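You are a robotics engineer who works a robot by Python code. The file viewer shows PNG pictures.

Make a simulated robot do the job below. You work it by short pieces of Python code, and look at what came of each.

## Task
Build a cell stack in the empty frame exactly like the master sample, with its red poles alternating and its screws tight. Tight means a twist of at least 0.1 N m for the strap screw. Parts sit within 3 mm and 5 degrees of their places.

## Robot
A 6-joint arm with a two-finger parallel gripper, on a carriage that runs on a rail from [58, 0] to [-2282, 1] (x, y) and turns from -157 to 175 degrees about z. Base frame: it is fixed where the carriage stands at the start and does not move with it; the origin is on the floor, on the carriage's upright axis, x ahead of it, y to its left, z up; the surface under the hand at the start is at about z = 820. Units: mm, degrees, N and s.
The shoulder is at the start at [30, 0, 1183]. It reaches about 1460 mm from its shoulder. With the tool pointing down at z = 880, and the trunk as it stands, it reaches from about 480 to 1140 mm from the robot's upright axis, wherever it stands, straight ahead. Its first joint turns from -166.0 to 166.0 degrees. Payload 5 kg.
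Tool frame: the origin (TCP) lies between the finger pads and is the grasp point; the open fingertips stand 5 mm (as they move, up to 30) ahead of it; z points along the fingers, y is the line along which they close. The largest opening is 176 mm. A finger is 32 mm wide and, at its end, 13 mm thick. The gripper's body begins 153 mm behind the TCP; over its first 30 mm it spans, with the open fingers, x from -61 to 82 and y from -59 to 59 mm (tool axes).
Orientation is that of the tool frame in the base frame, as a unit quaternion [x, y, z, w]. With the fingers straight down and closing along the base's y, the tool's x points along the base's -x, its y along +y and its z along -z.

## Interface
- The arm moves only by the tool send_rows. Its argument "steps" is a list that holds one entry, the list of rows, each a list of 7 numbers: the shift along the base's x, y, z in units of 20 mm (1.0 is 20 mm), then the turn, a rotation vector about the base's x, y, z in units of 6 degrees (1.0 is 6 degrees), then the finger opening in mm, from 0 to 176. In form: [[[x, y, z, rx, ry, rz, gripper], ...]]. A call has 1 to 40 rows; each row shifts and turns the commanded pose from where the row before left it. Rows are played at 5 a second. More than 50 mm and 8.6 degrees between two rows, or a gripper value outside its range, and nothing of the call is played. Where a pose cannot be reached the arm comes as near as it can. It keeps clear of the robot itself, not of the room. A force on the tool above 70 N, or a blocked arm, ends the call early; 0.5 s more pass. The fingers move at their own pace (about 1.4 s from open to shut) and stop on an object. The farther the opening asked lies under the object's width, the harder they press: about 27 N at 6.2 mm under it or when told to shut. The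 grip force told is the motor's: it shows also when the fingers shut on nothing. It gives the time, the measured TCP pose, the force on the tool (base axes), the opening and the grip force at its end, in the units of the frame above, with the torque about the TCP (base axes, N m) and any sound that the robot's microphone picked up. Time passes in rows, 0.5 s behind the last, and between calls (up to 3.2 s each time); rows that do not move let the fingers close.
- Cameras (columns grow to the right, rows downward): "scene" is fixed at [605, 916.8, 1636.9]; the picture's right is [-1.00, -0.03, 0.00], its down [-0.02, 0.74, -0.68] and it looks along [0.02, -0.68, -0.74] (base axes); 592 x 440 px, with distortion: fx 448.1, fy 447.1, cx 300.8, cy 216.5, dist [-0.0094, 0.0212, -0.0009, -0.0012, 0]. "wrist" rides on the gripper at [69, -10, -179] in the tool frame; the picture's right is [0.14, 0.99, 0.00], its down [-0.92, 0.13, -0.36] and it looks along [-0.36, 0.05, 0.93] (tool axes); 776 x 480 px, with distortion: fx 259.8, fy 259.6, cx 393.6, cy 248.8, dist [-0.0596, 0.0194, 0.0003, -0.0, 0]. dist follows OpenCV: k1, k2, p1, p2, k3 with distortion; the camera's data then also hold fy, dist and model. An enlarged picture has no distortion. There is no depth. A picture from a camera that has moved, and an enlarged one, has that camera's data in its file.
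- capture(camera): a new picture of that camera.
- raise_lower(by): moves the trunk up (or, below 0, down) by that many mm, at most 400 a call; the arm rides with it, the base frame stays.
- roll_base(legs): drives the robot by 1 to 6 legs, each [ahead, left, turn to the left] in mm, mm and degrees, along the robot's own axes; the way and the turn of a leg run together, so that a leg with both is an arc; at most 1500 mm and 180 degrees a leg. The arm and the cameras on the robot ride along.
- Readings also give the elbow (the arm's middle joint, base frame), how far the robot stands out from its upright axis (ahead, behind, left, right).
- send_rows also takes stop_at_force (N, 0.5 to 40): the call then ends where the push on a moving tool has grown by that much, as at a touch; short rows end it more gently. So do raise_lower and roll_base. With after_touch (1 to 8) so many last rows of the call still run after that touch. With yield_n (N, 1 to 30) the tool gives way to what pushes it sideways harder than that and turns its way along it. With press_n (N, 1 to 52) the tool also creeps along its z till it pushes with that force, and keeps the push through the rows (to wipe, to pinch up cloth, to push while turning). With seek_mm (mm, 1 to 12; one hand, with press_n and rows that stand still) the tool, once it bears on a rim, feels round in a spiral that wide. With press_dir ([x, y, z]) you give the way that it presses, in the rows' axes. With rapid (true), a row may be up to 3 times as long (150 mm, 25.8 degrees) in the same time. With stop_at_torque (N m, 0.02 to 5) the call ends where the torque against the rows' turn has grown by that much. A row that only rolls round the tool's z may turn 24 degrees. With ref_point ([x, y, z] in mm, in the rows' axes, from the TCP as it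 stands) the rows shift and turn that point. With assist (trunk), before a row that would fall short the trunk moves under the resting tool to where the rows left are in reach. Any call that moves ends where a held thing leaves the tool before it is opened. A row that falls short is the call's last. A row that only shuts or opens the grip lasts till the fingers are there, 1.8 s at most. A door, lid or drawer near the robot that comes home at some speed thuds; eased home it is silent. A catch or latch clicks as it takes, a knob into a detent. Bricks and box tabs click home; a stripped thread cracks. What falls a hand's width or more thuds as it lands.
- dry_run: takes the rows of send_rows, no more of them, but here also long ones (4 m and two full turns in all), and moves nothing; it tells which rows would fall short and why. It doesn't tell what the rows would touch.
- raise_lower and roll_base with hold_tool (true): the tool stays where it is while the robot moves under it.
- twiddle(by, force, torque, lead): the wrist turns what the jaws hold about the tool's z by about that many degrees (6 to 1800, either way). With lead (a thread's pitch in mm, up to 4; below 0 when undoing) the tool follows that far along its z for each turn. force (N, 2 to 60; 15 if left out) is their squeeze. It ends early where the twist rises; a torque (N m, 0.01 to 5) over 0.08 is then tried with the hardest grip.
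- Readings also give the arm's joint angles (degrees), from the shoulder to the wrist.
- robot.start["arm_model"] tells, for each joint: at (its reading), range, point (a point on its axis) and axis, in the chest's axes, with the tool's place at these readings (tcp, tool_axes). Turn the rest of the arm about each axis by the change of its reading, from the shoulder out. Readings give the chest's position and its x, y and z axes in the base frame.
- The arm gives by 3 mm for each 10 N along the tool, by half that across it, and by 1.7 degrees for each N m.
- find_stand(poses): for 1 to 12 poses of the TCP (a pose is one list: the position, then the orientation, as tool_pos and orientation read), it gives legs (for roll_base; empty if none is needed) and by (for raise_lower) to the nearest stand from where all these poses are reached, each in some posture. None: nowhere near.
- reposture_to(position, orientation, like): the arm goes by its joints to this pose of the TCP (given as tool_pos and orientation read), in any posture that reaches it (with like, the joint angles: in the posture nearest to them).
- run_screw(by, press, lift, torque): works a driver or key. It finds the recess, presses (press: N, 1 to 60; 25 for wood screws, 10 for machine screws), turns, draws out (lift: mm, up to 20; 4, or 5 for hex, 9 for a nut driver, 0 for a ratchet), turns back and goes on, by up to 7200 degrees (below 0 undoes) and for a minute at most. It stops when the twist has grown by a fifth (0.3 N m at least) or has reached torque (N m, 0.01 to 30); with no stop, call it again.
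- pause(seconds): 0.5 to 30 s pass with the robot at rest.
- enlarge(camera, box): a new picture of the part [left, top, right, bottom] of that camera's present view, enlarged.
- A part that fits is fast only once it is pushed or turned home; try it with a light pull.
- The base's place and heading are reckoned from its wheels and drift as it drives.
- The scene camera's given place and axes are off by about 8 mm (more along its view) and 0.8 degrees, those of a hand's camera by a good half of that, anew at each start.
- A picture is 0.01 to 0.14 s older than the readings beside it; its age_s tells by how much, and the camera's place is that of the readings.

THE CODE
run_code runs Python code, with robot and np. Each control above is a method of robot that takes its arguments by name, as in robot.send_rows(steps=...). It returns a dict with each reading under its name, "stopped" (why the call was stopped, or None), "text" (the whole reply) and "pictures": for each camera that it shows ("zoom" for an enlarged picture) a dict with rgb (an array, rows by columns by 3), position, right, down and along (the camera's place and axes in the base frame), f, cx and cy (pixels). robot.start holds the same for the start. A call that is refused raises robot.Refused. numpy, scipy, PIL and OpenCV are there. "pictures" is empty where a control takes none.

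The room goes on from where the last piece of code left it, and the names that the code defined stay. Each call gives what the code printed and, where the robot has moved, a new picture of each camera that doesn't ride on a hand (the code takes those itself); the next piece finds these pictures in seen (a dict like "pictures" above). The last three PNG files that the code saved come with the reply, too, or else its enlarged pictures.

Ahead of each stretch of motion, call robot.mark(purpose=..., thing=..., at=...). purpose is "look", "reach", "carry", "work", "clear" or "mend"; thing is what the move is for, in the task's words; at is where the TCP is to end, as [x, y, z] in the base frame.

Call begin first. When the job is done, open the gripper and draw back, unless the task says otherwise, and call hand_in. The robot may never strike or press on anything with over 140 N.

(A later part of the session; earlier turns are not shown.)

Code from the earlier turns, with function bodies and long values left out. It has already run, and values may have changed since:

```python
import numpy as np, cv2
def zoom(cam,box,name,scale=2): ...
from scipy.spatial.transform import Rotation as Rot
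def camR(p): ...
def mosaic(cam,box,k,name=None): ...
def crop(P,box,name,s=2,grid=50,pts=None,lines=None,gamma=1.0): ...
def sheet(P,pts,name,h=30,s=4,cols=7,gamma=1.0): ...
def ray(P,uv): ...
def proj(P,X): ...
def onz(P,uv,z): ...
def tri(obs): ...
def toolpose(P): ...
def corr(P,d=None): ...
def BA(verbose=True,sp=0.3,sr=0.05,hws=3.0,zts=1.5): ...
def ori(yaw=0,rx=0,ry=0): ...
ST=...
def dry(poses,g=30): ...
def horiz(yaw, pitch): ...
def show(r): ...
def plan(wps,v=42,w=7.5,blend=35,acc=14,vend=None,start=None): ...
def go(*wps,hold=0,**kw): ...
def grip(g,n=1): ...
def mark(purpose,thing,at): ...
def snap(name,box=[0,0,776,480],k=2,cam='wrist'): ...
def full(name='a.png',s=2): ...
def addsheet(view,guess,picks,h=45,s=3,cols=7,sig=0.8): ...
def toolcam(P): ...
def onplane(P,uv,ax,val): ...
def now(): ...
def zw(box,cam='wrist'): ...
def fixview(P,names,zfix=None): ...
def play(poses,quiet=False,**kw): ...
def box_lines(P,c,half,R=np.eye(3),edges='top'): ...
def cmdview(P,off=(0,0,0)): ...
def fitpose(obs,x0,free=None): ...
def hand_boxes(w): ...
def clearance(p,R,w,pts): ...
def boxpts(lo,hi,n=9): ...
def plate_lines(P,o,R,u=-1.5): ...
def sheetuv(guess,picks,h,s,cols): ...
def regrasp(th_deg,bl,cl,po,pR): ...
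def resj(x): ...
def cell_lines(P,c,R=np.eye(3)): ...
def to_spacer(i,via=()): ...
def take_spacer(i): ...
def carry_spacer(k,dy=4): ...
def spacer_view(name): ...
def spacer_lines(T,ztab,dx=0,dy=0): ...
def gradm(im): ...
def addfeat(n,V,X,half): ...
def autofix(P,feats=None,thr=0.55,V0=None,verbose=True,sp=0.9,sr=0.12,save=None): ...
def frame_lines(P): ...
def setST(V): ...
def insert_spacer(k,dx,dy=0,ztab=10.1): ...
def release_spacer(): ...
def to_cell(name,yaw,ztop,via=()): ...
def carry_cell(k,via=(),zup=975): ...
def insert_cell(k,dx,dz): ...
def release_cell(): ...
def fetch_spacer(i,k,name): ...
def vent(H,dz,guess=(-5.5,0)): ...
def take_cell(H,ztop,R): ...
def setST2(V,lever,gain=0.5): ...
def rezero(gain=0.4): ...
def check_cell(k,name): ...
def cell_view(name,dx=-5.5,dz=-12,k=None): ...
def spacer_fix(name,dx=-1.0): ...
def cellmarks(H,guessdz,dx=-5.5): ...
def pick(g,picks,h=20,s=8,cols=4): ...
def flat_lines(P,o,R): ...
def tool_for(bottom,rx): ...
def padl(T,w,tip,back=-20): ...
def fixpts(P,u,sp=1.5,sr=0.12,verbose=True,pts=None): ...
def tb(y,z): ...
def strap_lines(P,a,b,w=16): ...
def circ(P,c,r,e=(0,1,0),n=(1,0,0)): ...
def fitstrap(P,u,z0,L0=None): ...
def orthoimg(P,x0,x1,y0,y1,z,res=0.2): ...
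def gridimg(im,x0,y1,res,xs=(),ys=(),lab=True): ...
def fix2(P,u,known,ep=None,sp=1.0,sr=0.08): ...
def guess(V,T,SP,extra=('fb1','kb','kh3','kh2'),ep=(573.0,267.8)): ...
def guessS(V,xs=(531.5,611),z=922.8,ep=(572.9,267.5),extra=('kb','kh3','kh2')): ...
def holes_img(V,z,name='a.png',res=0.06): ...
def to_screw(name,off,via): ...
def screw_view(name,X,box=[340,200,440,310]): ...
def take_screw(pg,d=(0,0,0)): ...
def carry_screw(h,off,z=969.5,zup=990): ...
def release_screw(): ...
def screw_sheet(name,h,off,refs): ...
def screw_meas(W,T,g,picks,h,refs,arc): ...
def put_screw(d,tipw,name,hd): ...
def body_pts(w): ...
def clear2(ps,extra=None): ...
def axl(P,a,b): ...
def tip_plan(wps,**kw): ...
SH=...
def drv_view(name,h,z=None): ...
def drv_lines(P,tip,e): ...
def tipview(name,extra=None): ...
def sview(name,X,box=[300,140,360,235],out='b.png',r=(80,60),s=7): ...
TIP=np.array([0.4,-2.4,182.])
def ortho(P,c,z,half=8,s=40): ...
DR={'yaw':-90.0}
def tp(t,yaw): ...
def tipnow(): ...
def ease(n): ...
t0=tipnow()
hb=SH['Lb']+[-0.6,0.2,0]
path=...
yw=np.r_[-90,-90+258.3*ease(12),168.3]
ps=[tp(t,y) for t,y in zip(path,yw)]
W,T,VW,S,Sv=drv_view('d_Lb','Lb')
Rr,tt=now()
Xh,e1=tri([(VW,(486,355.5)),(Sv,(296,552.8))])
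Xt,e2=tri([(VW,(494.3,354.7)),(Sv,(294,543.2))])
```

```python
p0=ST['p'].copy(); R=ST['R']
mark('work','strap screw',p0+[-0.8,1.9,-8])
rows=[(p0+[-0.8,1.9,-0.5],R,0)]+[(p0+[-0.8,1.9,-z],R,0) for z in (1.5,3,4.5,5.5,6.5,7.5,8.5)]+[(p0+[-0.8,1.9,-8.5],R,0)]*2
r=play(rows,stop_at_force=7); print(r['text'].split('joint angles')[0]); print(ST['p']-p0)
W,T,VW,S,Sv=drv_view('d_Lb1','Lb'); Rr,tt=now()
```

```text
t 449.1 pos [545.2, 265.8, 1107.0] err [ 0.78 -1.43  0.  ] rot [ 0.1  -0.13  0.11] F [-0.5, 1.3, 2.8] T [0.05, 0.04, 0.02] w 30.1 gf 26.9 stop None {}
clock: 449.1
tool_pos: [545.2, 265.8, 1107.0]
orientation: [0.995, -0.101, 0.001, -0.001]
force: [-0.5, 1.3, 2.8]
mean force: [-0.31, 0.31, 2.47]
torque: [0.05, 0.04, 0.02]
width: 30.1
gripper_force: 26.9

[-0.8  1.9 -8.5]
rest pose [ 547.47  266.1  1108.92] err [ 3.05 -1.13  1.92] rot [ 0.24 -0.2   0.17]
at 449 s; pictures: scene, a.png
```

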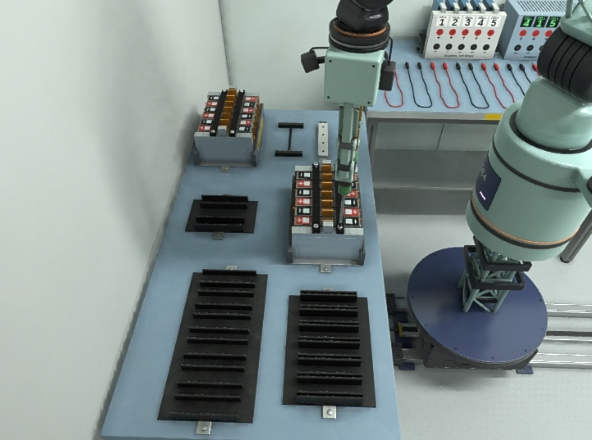

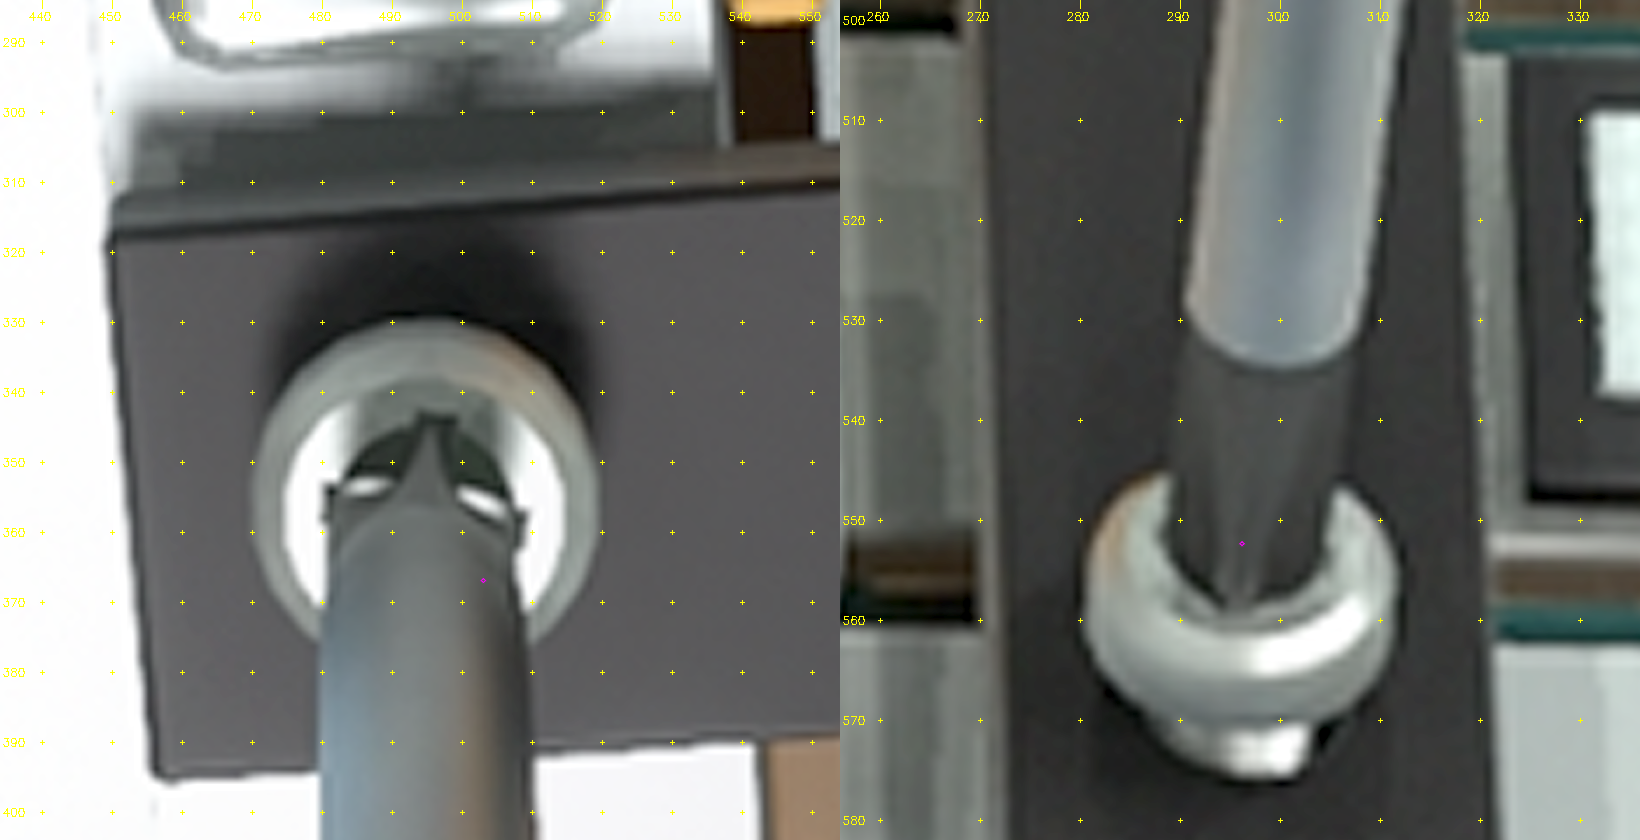

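```python
def fwd(t,y0,y1,feed,rate=23.0,pre=0.0):
    n=int(np.ceil(abs(y1-y0)/rate+0.9)); u=ease(n) if n>2 else np.arange(1,n+1)/n
    out=[tp(t+[0,0,-pre],y0)] if pre else []
    return out+[tp(t+[0,0,-pre-feed*a],y0+(y1-y0)*a) for a in u]
t0=tipnow(); print(t0)
ps=fwd(t0,168.3,-101.7,0.75,pre=1.2); ps+=[ps[-1]]*2
r=play(ps,rapid=True,stop_at_torque=0.15); print(r['text'].split('joint angles')[0]); DR['yaw']=-101.7
W,T,VW,S,Sv=drv_view('d_Lb2','Lb'); print(proj(T,TIP))
```

```text
[545.3 269.5 925. ]
t 453.1 pos [547.4, 267.5, 1106.8] err [-0.17 -1.12  1.75] rot [ 0.38 -0.28  0.09] F [0.8, -1.5, 8.4] T [-0.01, -0.05, 0.01] w 30.1 gf 26.7 stop None {}
clock: 453.1
tool_pos: [547.4, 267.5, 1106.8]
orientation: [0.775, 0.632, 0.004, -0.001]
force: [0.8, -1.5, 8.4]
mean force: [0.45, -0.29, 7.68]
torque: [-0.01, -0.05, 0.01]
width: 30.1
gripper_force: 26.7

[494.53 354.83]
at 453 s; pictures: scene, a.png
```

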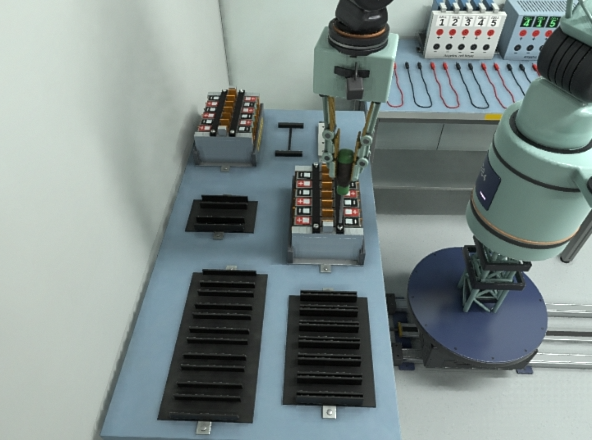

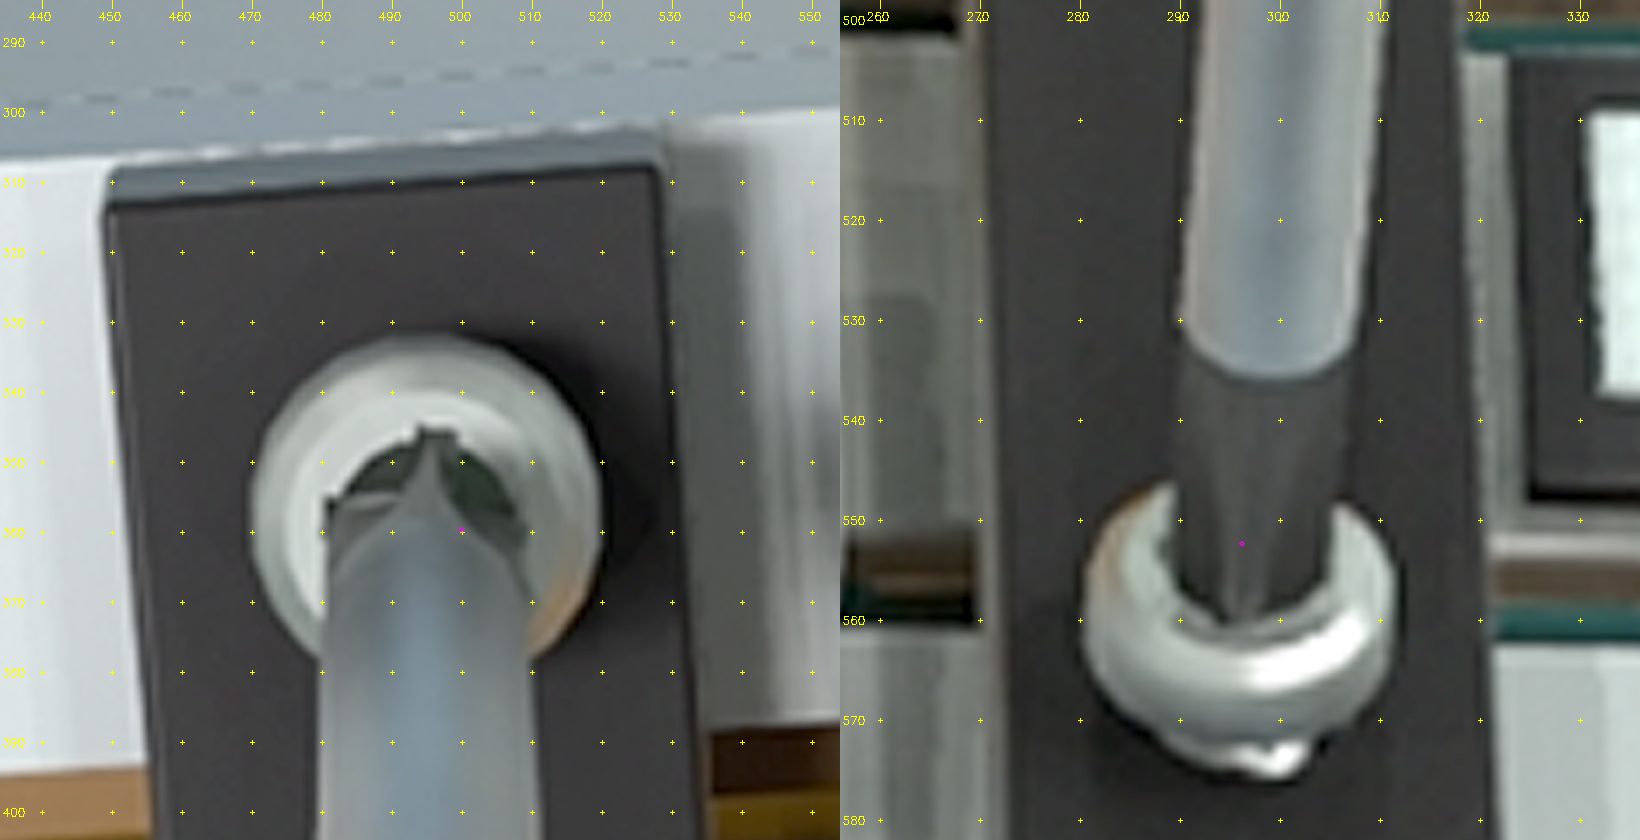

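```python
def back(t,y0,y1,lift=8.0):
    n=int(np.ceil(abs(y1-y0)/24.5+0.9)); u=ease(n)
    out=[tp(t+[0,0,3.5],y0),tp(t+[0,0,lift-0.5],y0)]
    out+=[tp(t+[0,0,lift-(0.7 if k==n-1 else 0)],y0+(y1-y0)*a) for k,a in enumerate(u)]
    out+=[tp(t+[0,0,z],y1) for z in (4.5,2,0)]
    return out
def cycle(yA,yB,feed=0.75,rate=24.5,tq=0.15,fmax=13):
    t=tipnow()
    r=play(back(t,DR['yaw'],yA),rapid=True,quiet=True); DR['yaw']=yA
    print('seat F',r['force'],'z',r['tool_pos'][2],r['stopped'])
    if r['stopped'] or not 3<r['force'][2]<fmax: print('seat doubtful'); return False
    r=play(fwd(t,yA,yB,feed,rate),rapid=True,stop_at_torque=tq,quiet=True); DR['yaw']=yB
    print('turn F',r['force'],'T',r['torque'],'z',r['tool_pos'][2],'w',r['width'],r['stopped'],[l for l in r['text'].split('\n') if 'sound' in l or 'hear' in l])
    return not r['stopped']
TIP=np.array([0.1,-2.35,182.])
for k in range(2):
    if not cycle(168.3,-101.7): break
W,T,VW,S,Sv=drv_view('d_Lb3','Lb'); print(proj(T,TIP))
```

```text
seat F [-1.1, 0.4, 8.4] z 1107.5 None
turn F [0.1, -0.1, 8.4] T [0.01, -0.02, -0.03] z 1105.9 w 30.1 None []
seat F [0.1, 0.0, 11.7] z 1106.4 None
turn F [1.0, -0.2, 9.6] T [-0.13, -0.13, -0.01] z 1105.2 w 30.1 None []
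[494.57 356.21]
at 470 s; pictures: scene, a.png
```

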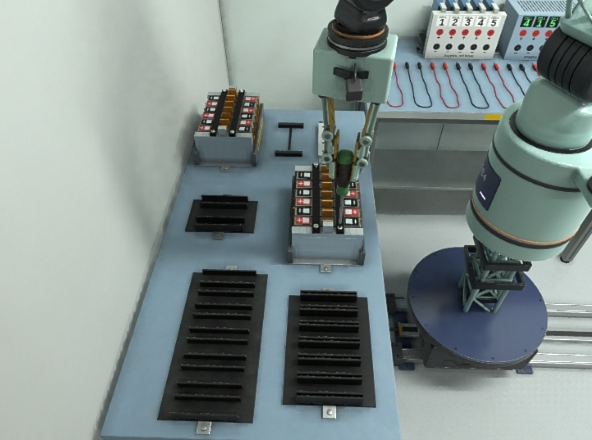

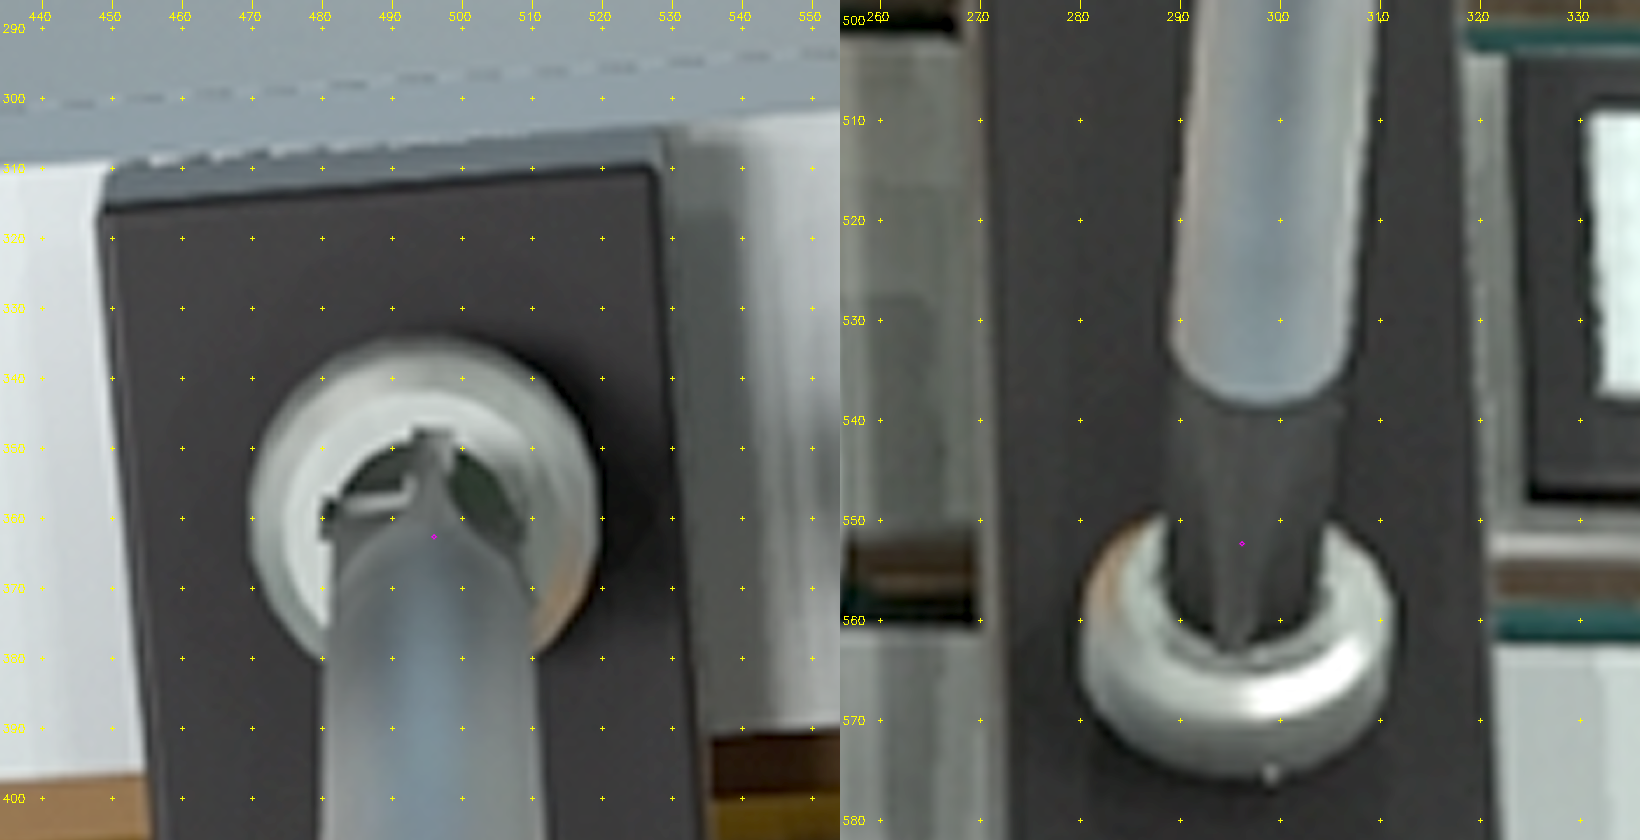

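```python
ok=cycle(168.3,-101.7,feed=0.6,rate=15,tq=0.12)
print(ST['last']['text'].split('joint angles')[0])
W,T,VW,S,Sv=drv_view('d_Lb4','Lb'); print(proj(T,TIP))
```

```text
seat F [-0.1, 0.3, 8.5] z 1105.7 None
turn F [-0.6, -0.8, 6.5] T [-0.11, -0.06, -0.01] z 1105.2 w 30.1 None []
clock: 478.4
tool_pos: [548.8, 268.2, 1105.2]
orientation: [0.774, 0.633, 0.001, 0.001]
force: [-0.6, -0.8, 6.5]
torque: [-0.11, -0.06, -0.01]
width: 30.1
gripper_force: 26.4

[494.57 356.21]
at 478 s; pictures: scene, a.png
```

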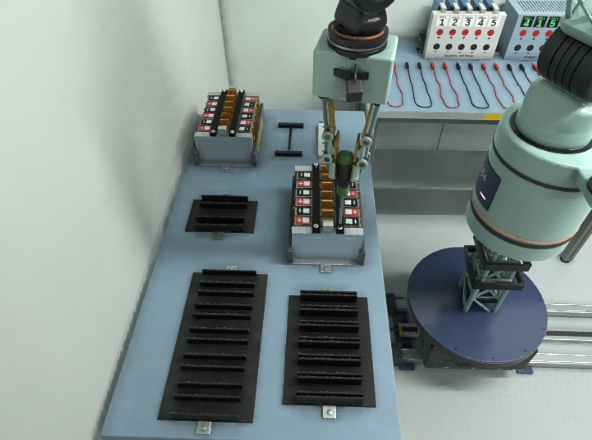

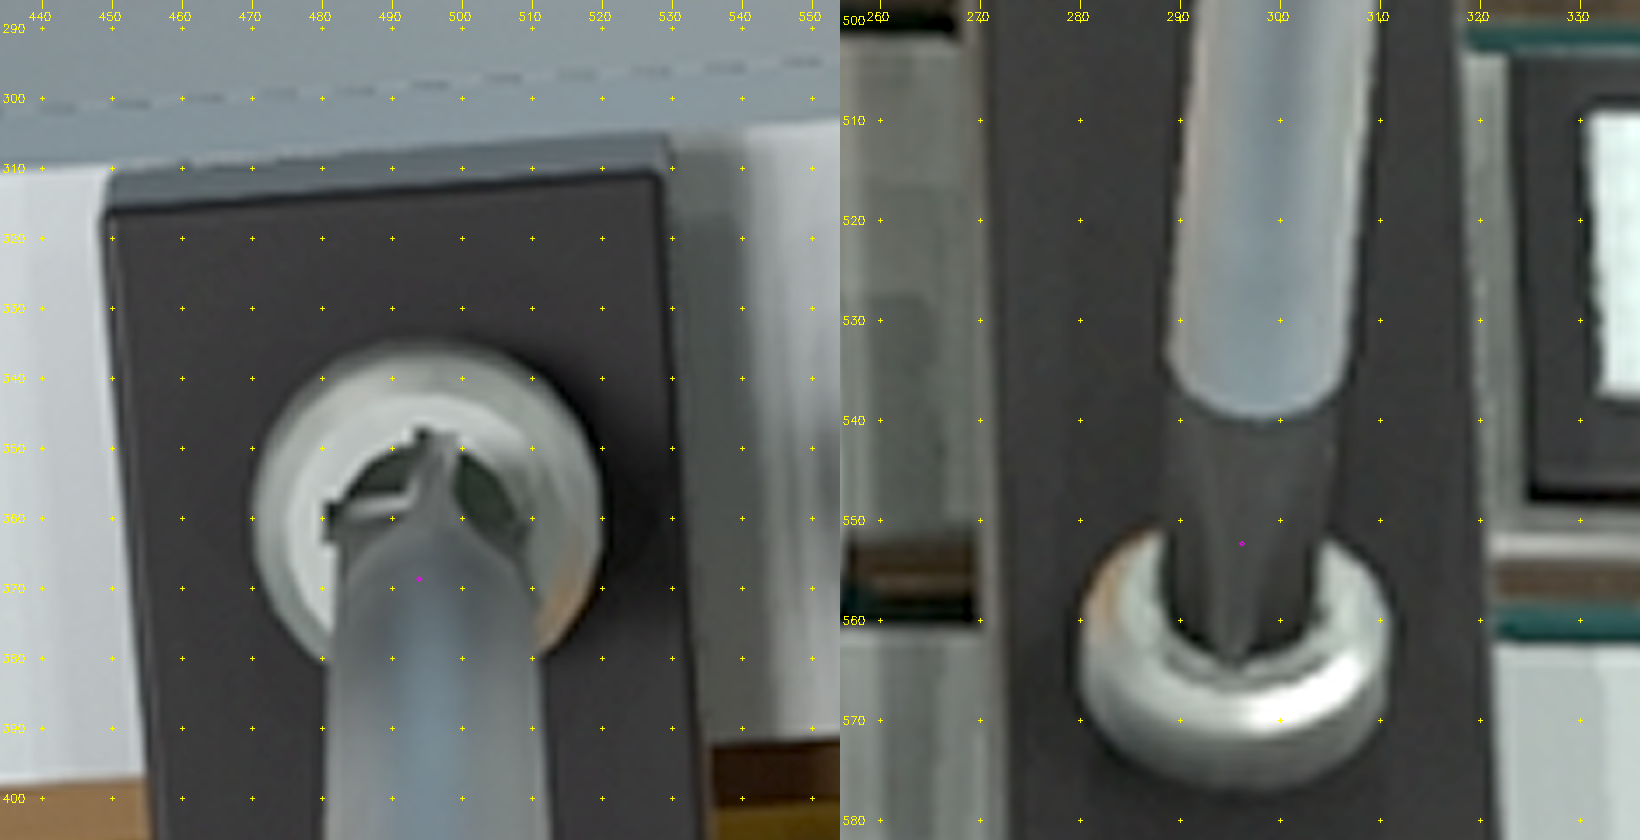

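```python
t=tipnow()
r=play(back(t+[0,0,-0.5],DR['yaw'],168.3,lift=8.5),rapid=True,quiet=True); DR['yaw']=168.3; print('seat',r['force'],r['stopped'])
if 3<r['force'][2]<14 and not r['stopped']:
    t=tipnow()
    r=play(fwd(t,168.3,-101.7,0.6,8.5),rapid=True,stop_at_torque=0.12); print(r['text'].split('joint angles')[0]); print(r['text'].split('chest axes')[1])
W,T,VW,S,Sv=drv_view('d_Lb5','Lb'); print(proj(T,TIP))
```

```text
seat [0.4, 0.3, 5.4] None
t 489.8 pos [548.7, 268.0, 1103.1] err [ 1.13 -0.62  1.25] rot [ 0.25  0.06 -0.16] F [1.9, -1.3, 6.4] T [0.01, -0.12, 0.03] w 30.1 gf 26.5 stop None {}
clock: 489.8
tool_pos: [548.7, 268.0, 1103.1]
orientation: [0.776, 0.63, 0.001, -0.002]
force: [1.9, -1.3, 6.4]
torque: [0.01, -0.12, 0.03]
width: 30.1
gripper_force: 26.5

: [[1.0, 0.0, 0.0001], [0.0, 1.0, 0.0], [-0.0001, 0.0, 1.0]]
[494.57 356.21]
at 490 s; pictures: scene, a.png
```

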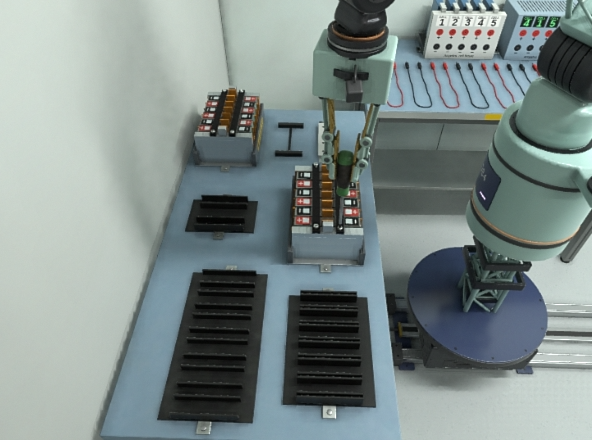

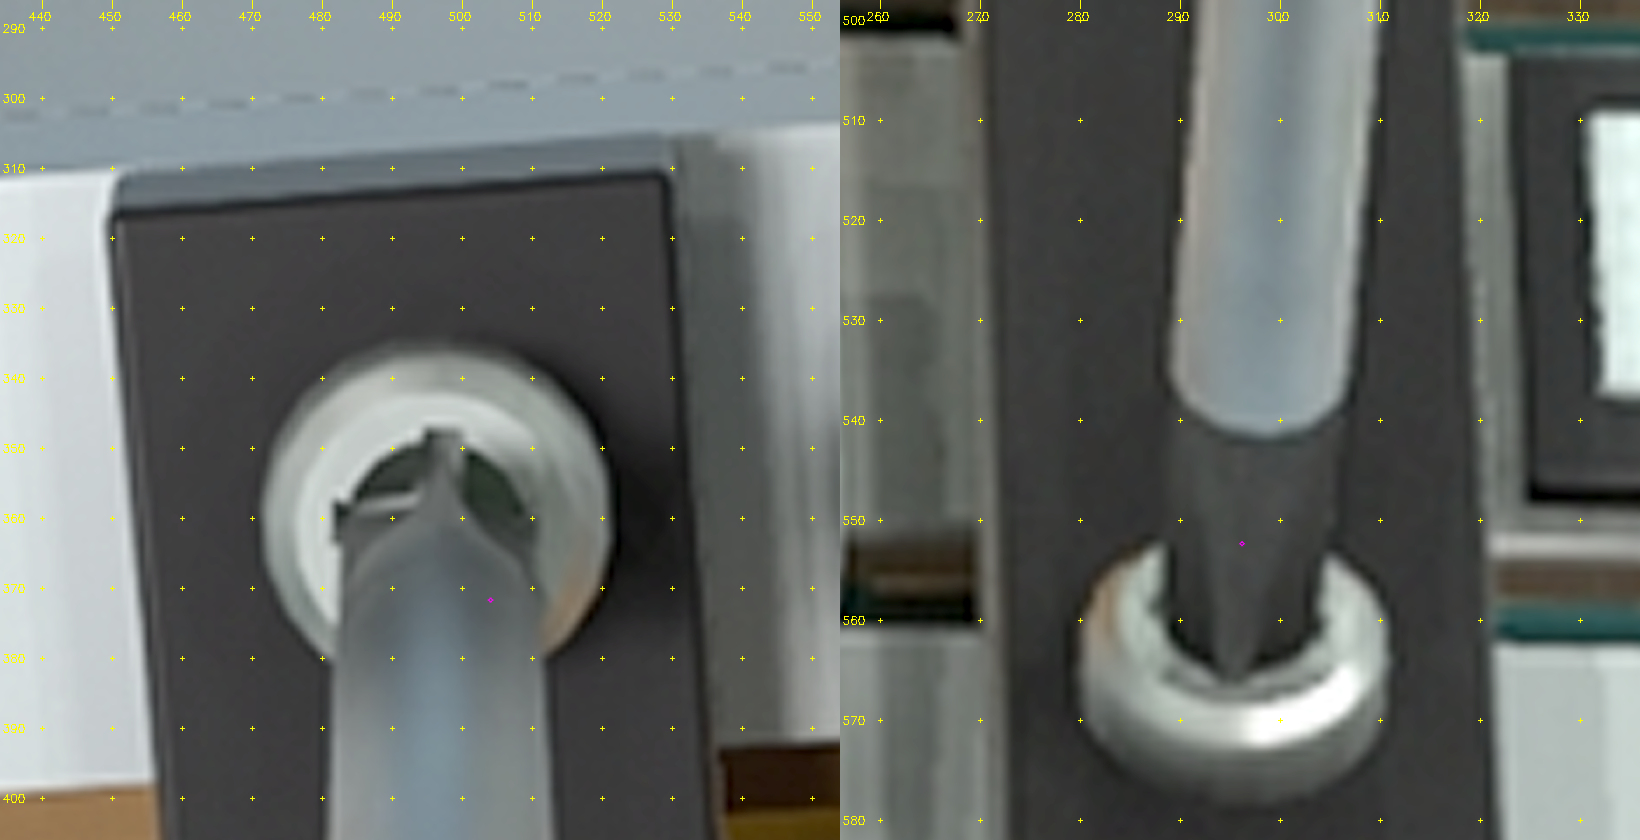

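```python
t=tipnow()
ps=fwd(t,-101.7,-145,0.1,6,pre=0.7); ps+=[ps[-1]]*2
r=play(ps,stop_at_torque=0.12); print(r['text'].split('elbow')[0]); print(r['text'].split('chest axes')[1])
def yaw_of(R): x=R.apply([-1,0,0]); return float(np.degrees(np.arctan2(x[1],x[0])))
print(yaw_of(ST['R']), yaw_of(Rot.from_quat(r['orientation'])))
W,T,VW,S,Sv=drv_view('d_Lb6','Lb'); print(proj(T,TIP))
```

```text
t 492.3 pos [547.4, 266.0, 1104.4] err [ 0.85 -1.21  3.35] rot [ 0.25 -0.04 -0.2 ] F [-0.3, -0.7, 9.0] T [0.01, 0.04, 0.0] w 30.1 gf 26.6 stop None {}
clock: 492.3
tool_pos: [547.4, 266.0, 1104.4]
orientation: [0.954, 0.299, 0.001, -0.002]
force: [-0.3, -0.7, 9.0]
mean force: [0.51, 0.19, 8.73]
torque: [0.01, 0.04, 0.0]
width: 30.1
gripper_force: 26.6
joint angles: [-27.1, 19.3, 0.0, 123.0, 0.4, 37.6, 172.1]

: [[1.0, -0.0001, 0.0002], [0.0001, 1.0, 0.0], [-0.0002, 0.0, 1.0]]
-145.0 -145.19651059638804
[494.57 356.21]
at 492 s; pictures: scene, a.png
```

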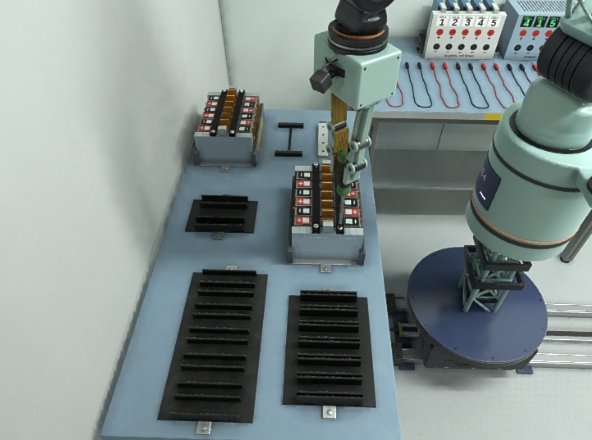

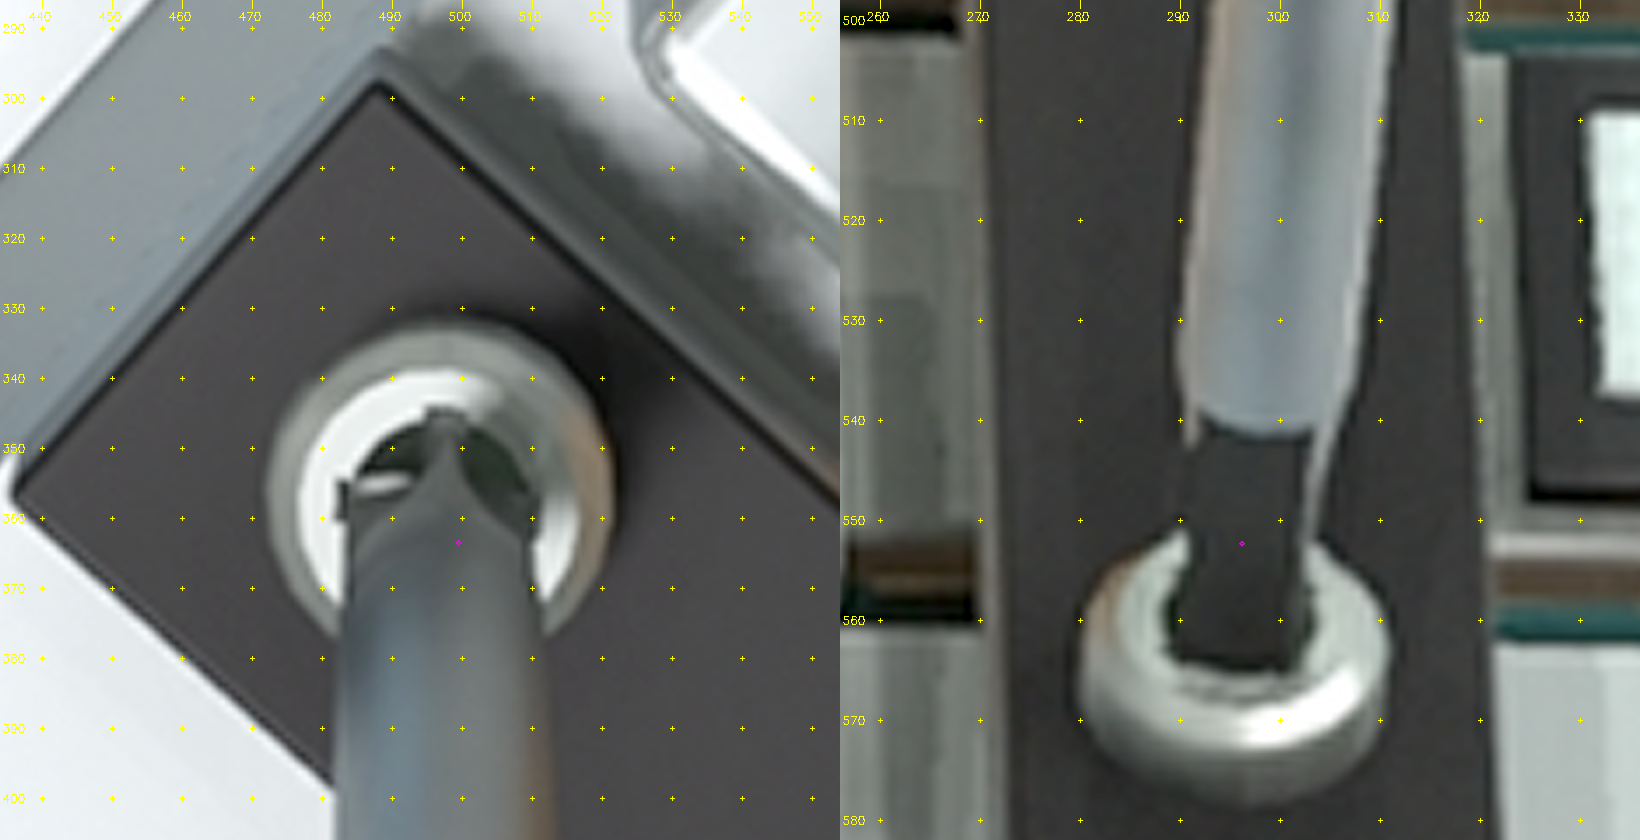

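```python
DR['yaw']=-145.0
TIP=np.array([0.0,-1.9,182.])
t=tipnow(); print(t)
r=play(back(t,DR['yaw'],125,lift=8.5),rapid=True,quiet=True); DR['yaw']=125; print('seat',r['force'],r['stopped'])
if 3<r['force'][2]<14 and not r['stopped']:
    t=tipnow()
    r=play(fwd(t,125,-135,0.6,8.0),stop_at_torque=0.12); print(r['text'].split('elbow')[0]); print(r['text'].split('chest axes')[1])
print(yaw_of(ST['R']), yaw_of(Rot.from_quat(r['orientation'])))
W,T,VW,S,Sv=drv_view('d_Lb7','Lb'); print(proj(T,TIP))
```

```text
[545.46 268.77 919.05]
seat [-0.6, 0.4, 9.4] None
STOPPED: stopped in row 13: the torque grew by the amount asked; the commanded pose is now the measured one
command taken from the reading
t 501.4 pos [544.1, 269.0, 1103.6] err [0. 0. 0.] rot [0. 0. 0.] F [0.2, 0.7, 0.2] T [0.01, 0.03, 0.02] w 30.1 gf 26.5 stop stopped in row 13: the torque grew by the amount asked; the commanded pose is now the measured one {}
clock: 501.4
tool_pos: [544.1, 269.0, 1103.6]
orientation: [-0.261, 0.965, 0.0, 0.001]
force: [0.2, 0.7, 0.2]
torque: [0.01, 0.03, 0.02]
width: 30.1
gripper_force: 26.5
joint angles: [-27.6, 19.3, 0.0, 123.0, 0.0, 37.6, -2.6]

: [[1.0, 0.0, 0.0], [0.0, 1.0, 0.0], [0.0, 0.0, 1.0]]
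stopped in row 13: the torque grew by the amount asked; the commanded pose is now the measured one
30.268978943526626 30.268978943526626
[496.54 356.94]
at 501 s; pictures: scene, a.png
```

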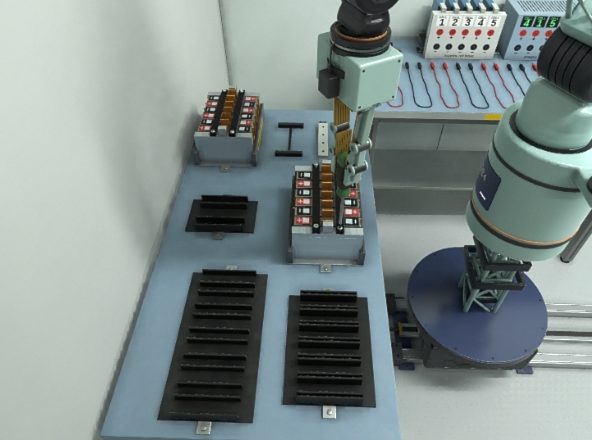

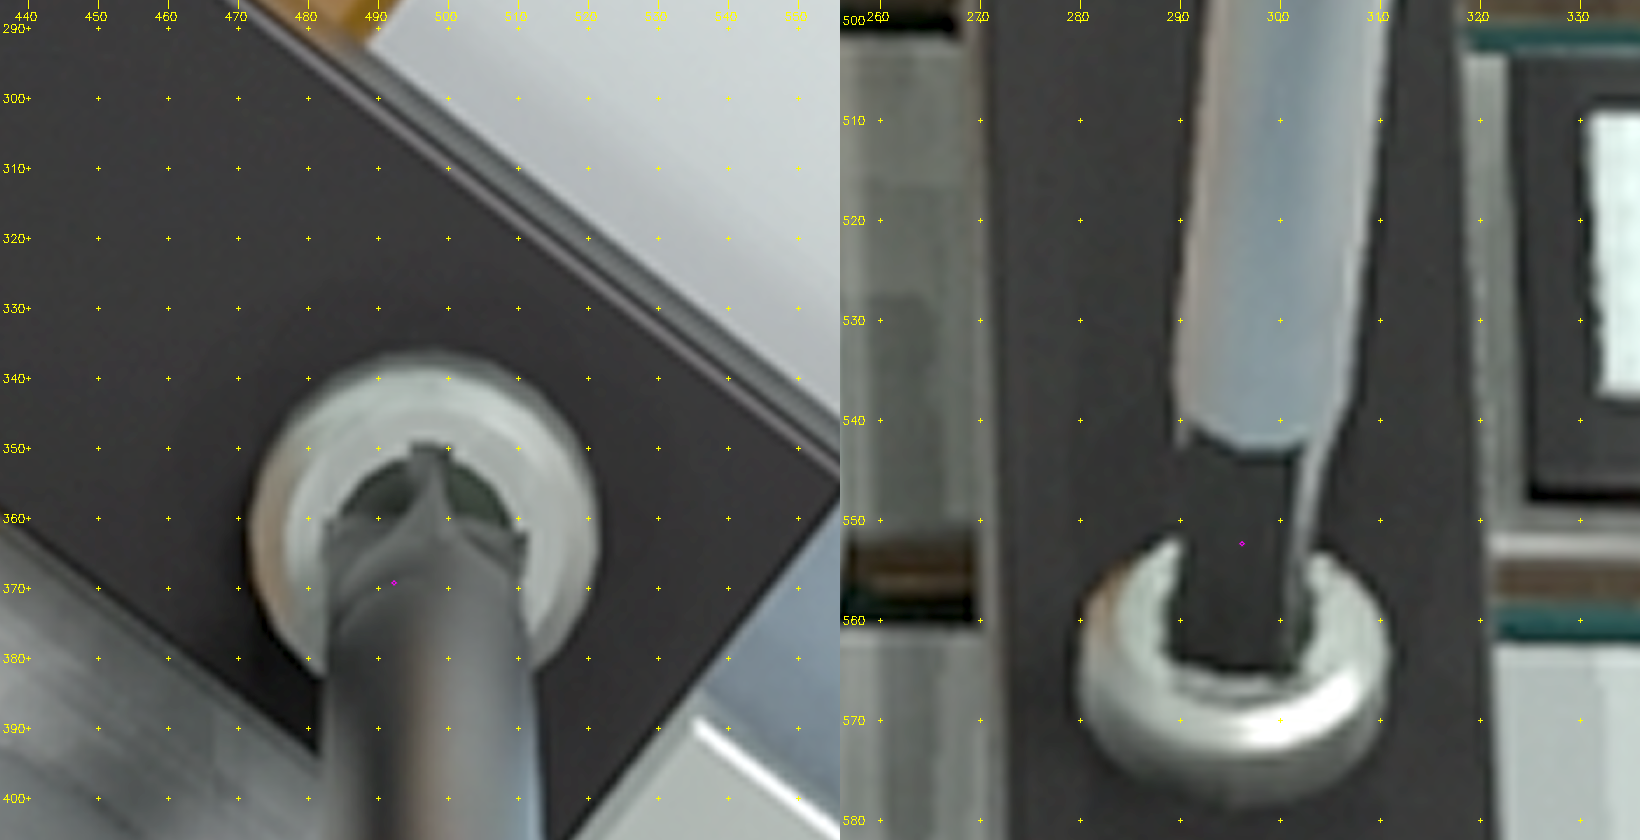

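```python
R0=ST['R']; t=tipnow(); y0=yaw_of(R0); print(t,y0)
def tq_(t,dy):  # roll about the vertical through the tip, from the present orientation
    R=Rot.from_euler('z',dy,degrees=True)*R0; return (t-R.apply(TIP),R,0)
t=t+[0,0,-2.6]
r=play([tq_(t+[0,0,1.2],0),tq_(t,0),tq_(t,-2),tq_(t,-4)],quiet=True); print(4,r['force'],r['torque'],yaw_of(Rot.from_quat(r['orientation'])))
a=4
while r['torque'][2]<0.19 and a<22:
    a+=3; r=play([tq_(t,-a)],quiet=True); print(a,r['force'],r['torque'],yaw_of(Rot.from_quat(r['orientation'])),r['width'],[l for l in r['text'].split('\n') if 'sound' in l or 'hear' in l])
W,T,VW,S,Sv=drv_view('d_Lb8','Lb'); print(proj(T,TIP))
```

```text
[545.41 267.45 921.6 ] 30.268978943526626
4 [-0.1, -0.4, 8.8] [-0.04, 0.08, 0.13] 26.487604048676577
7 [-0.9, 0.1, 7.4] [0.16, 0.03, 0.11] 23.316908563191358 30.1 []
10 [-0.7, 1.2, 7.4] [0.09, 0.1, 0.12] 20.39413631211123 30.1 []
13 [0.5, 0.3, 7.6] [-0.03, 0.01, 0.16] 17.248304666913523 30.1 []
16 [0.1, -0.5, 7.9] [0.03, 0.01, 0.13] 14.477324085960426 30.1 []
19 [-0.6, -0.2, 8.2] [-0.04, 0.0, 0.11] 11.363989215050227 30.1 []
22 [-0.9, -0.8, 8.7] [-0.02, 0.04, 0.12] 8.60394508149595 30.1 []
[496.54 356.94]
at 506 s; pictures: scene, a.png
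```

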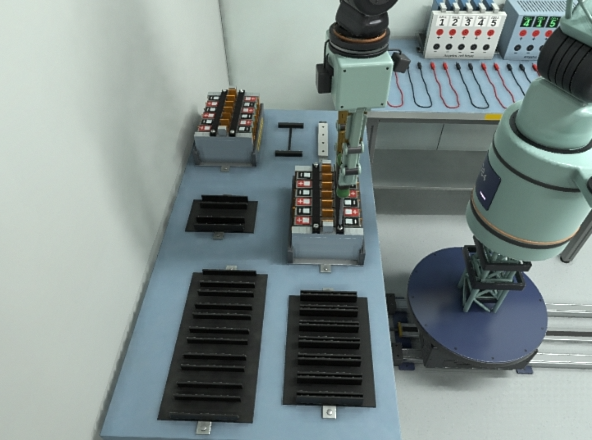

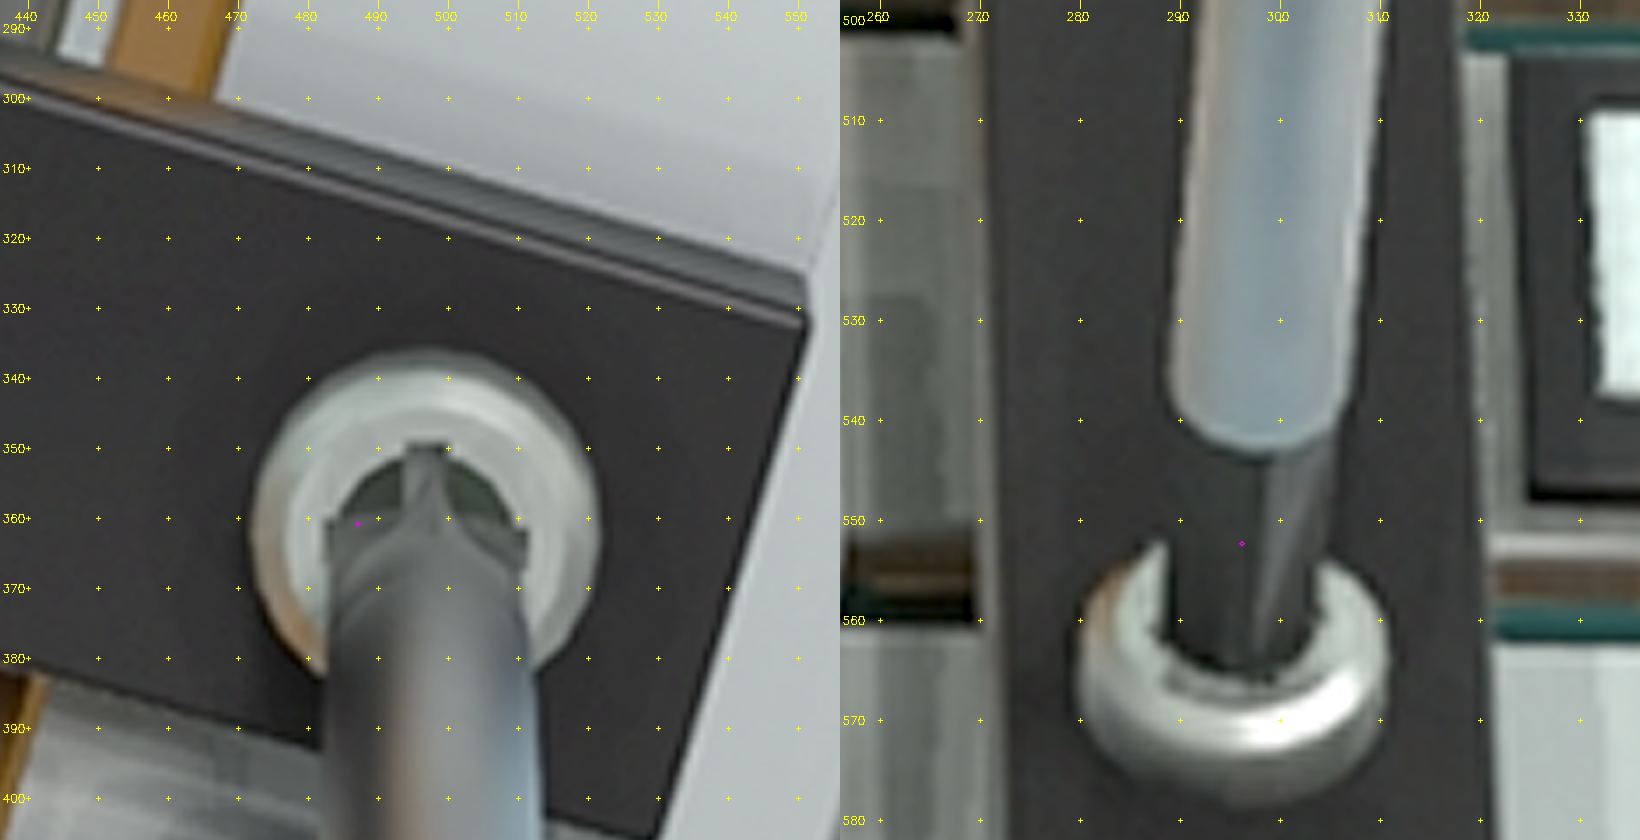

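```python
a0=a
while a<a0+48:
    r=play([tq_(t+[0,0,-0.3],-a-8),tq_(t+[0,0,-0.3],-a-16)],quiet=True); a+=16
    print(a,r['force'],r['torque'],yaw_of(Rot.from_quat(r['orientation'])),r['width'],r['text'].split('chest axes')[1].split('\n')[1:])
    if r['torque'][2]>0.185: break
W,T,VW,S,Sv=drv_view('d_Lb9','Lb'); print(proj(T,TIP))
```

```text
38 [-0.4, 0.2, 8.9] [-0.05, 0.15, 0.15] -7.338500873557661 30.1 []
54 [-0.2, 0.0, 8.9] [-0.02, 0.01, 0.23] -23.42894524320925 30.1 []
[496.54 356.94]
at 507 s; pictures: scene, a.png
```

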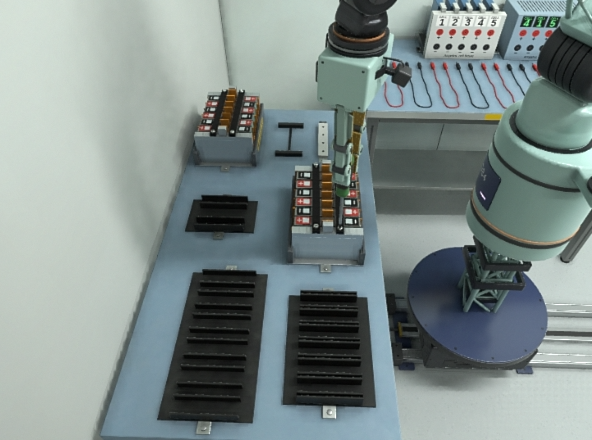

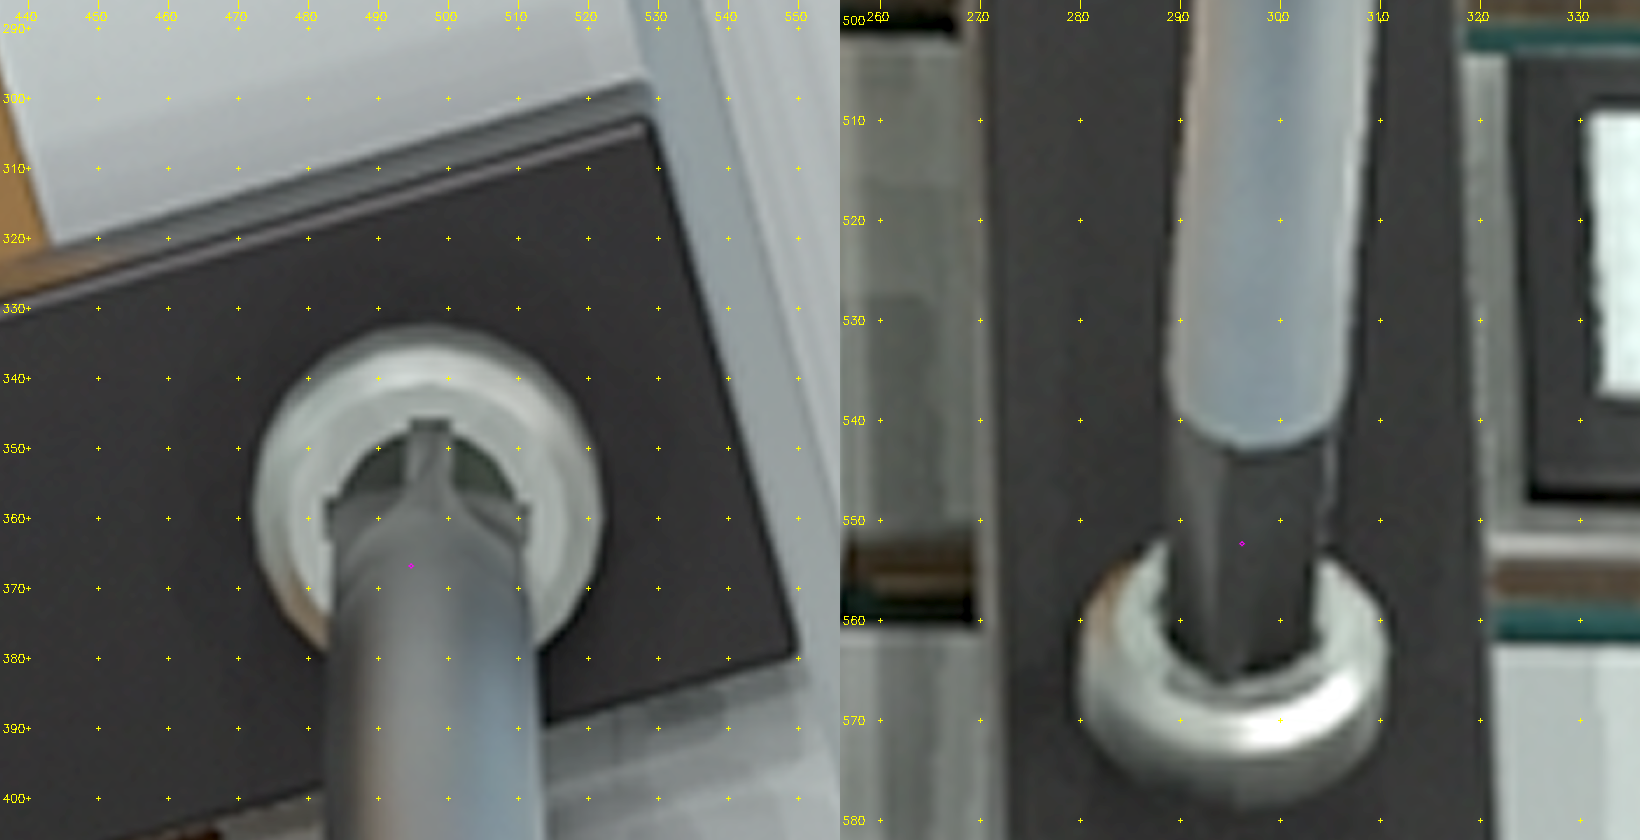

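```python
TIP=np.array([-0.3,-1.8,182.])
def goto(h,yaw,off,top=947):
    t=tipnow(); y0=yaw_of(ST['R']); 
    if DR['yaw']>180 and y0<0: y0+=360
    e=SH[h]+off+[0,0,3.5]
    pre=[tp(t+[0,0,1.0],y0+2),tp(t+[0,0,5],y0+2),tp(t+[0,0,11],y0+2)]
    a=t+[0,0,11]
    w=plan([(np.r_[a[:2],top],None,0),(np.r_[e[:2],top],None,0),(e,None,0)],start=(a,ST['R'],0),v=30,acc=9,vend=4,blend=10)
    n=max(len(w),int(np.ceil(abs(yaw-y0-2)/24.5+0.9)))
    P=np.array([a]+[q[0] for q in w]); s=np.linspace(0,len(w),n+1)[1:]
    P=np.array([np.interp(s,np.arange(len(P)),P[:,k]) for k in range(3)]).T
    return pre+[tp(q,y0+2+(yaw-y0-2)*u) for q,u in zip(P,ease(n))]+[tp(e,yaw)]
DR['yaw']=-23.4
ps=goto('Rb',114.6,np.array([-1.0,0.3,0]))
for p,R,g in ps: print((p+R.apply(TIP)).round(0),round(yaw_of(R)),end=' ')
mark('carry','screwdriver',ps[-1][0])
play(ps,rapid=True); DR['yaw']=114.6
print(ST['last']['text'].split('joint angles')[1].split('trunk')[0])
W,T,VW,S,Sv=drv_view('d_Rb','Rb'); print(proj(T,TIP))
```

```text
[546. 267. 920.] -22 [546. 267. 924.] -22 [546. 267. 930.] -22 [546. 267. 934.] -11 [548. 267. 945.] 8 [566. 268. 947.] 27 [582. 268. 947.] 46 [594. 268. 946.] 66 [598. 268. 941.] 85 [598. 268. 935.] 104 [598. 268. 933.] 115 [598. 268. 933.] 115 t 510.1 pos [597.6, 266.4, 1114.1] err [ 1.41 -0.28 -0.9 ] rot [-0.41 -0.01 -0.26] F [0.2, -0.7, -0.7] T [0.03, 0.02, 0.03] w 30.1 gf 26.7 stop None {}
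: [-25.4, 21.8, 0.0, 116.8, -0.4, 41.6, -88.6]
elbow: [283.7, 122.9, 1768.8]
joints allow a turn about the tool's z of: [260.0, -80.0]

[496.8  358.35]
at 510 s; pictures: scene, a.png
```

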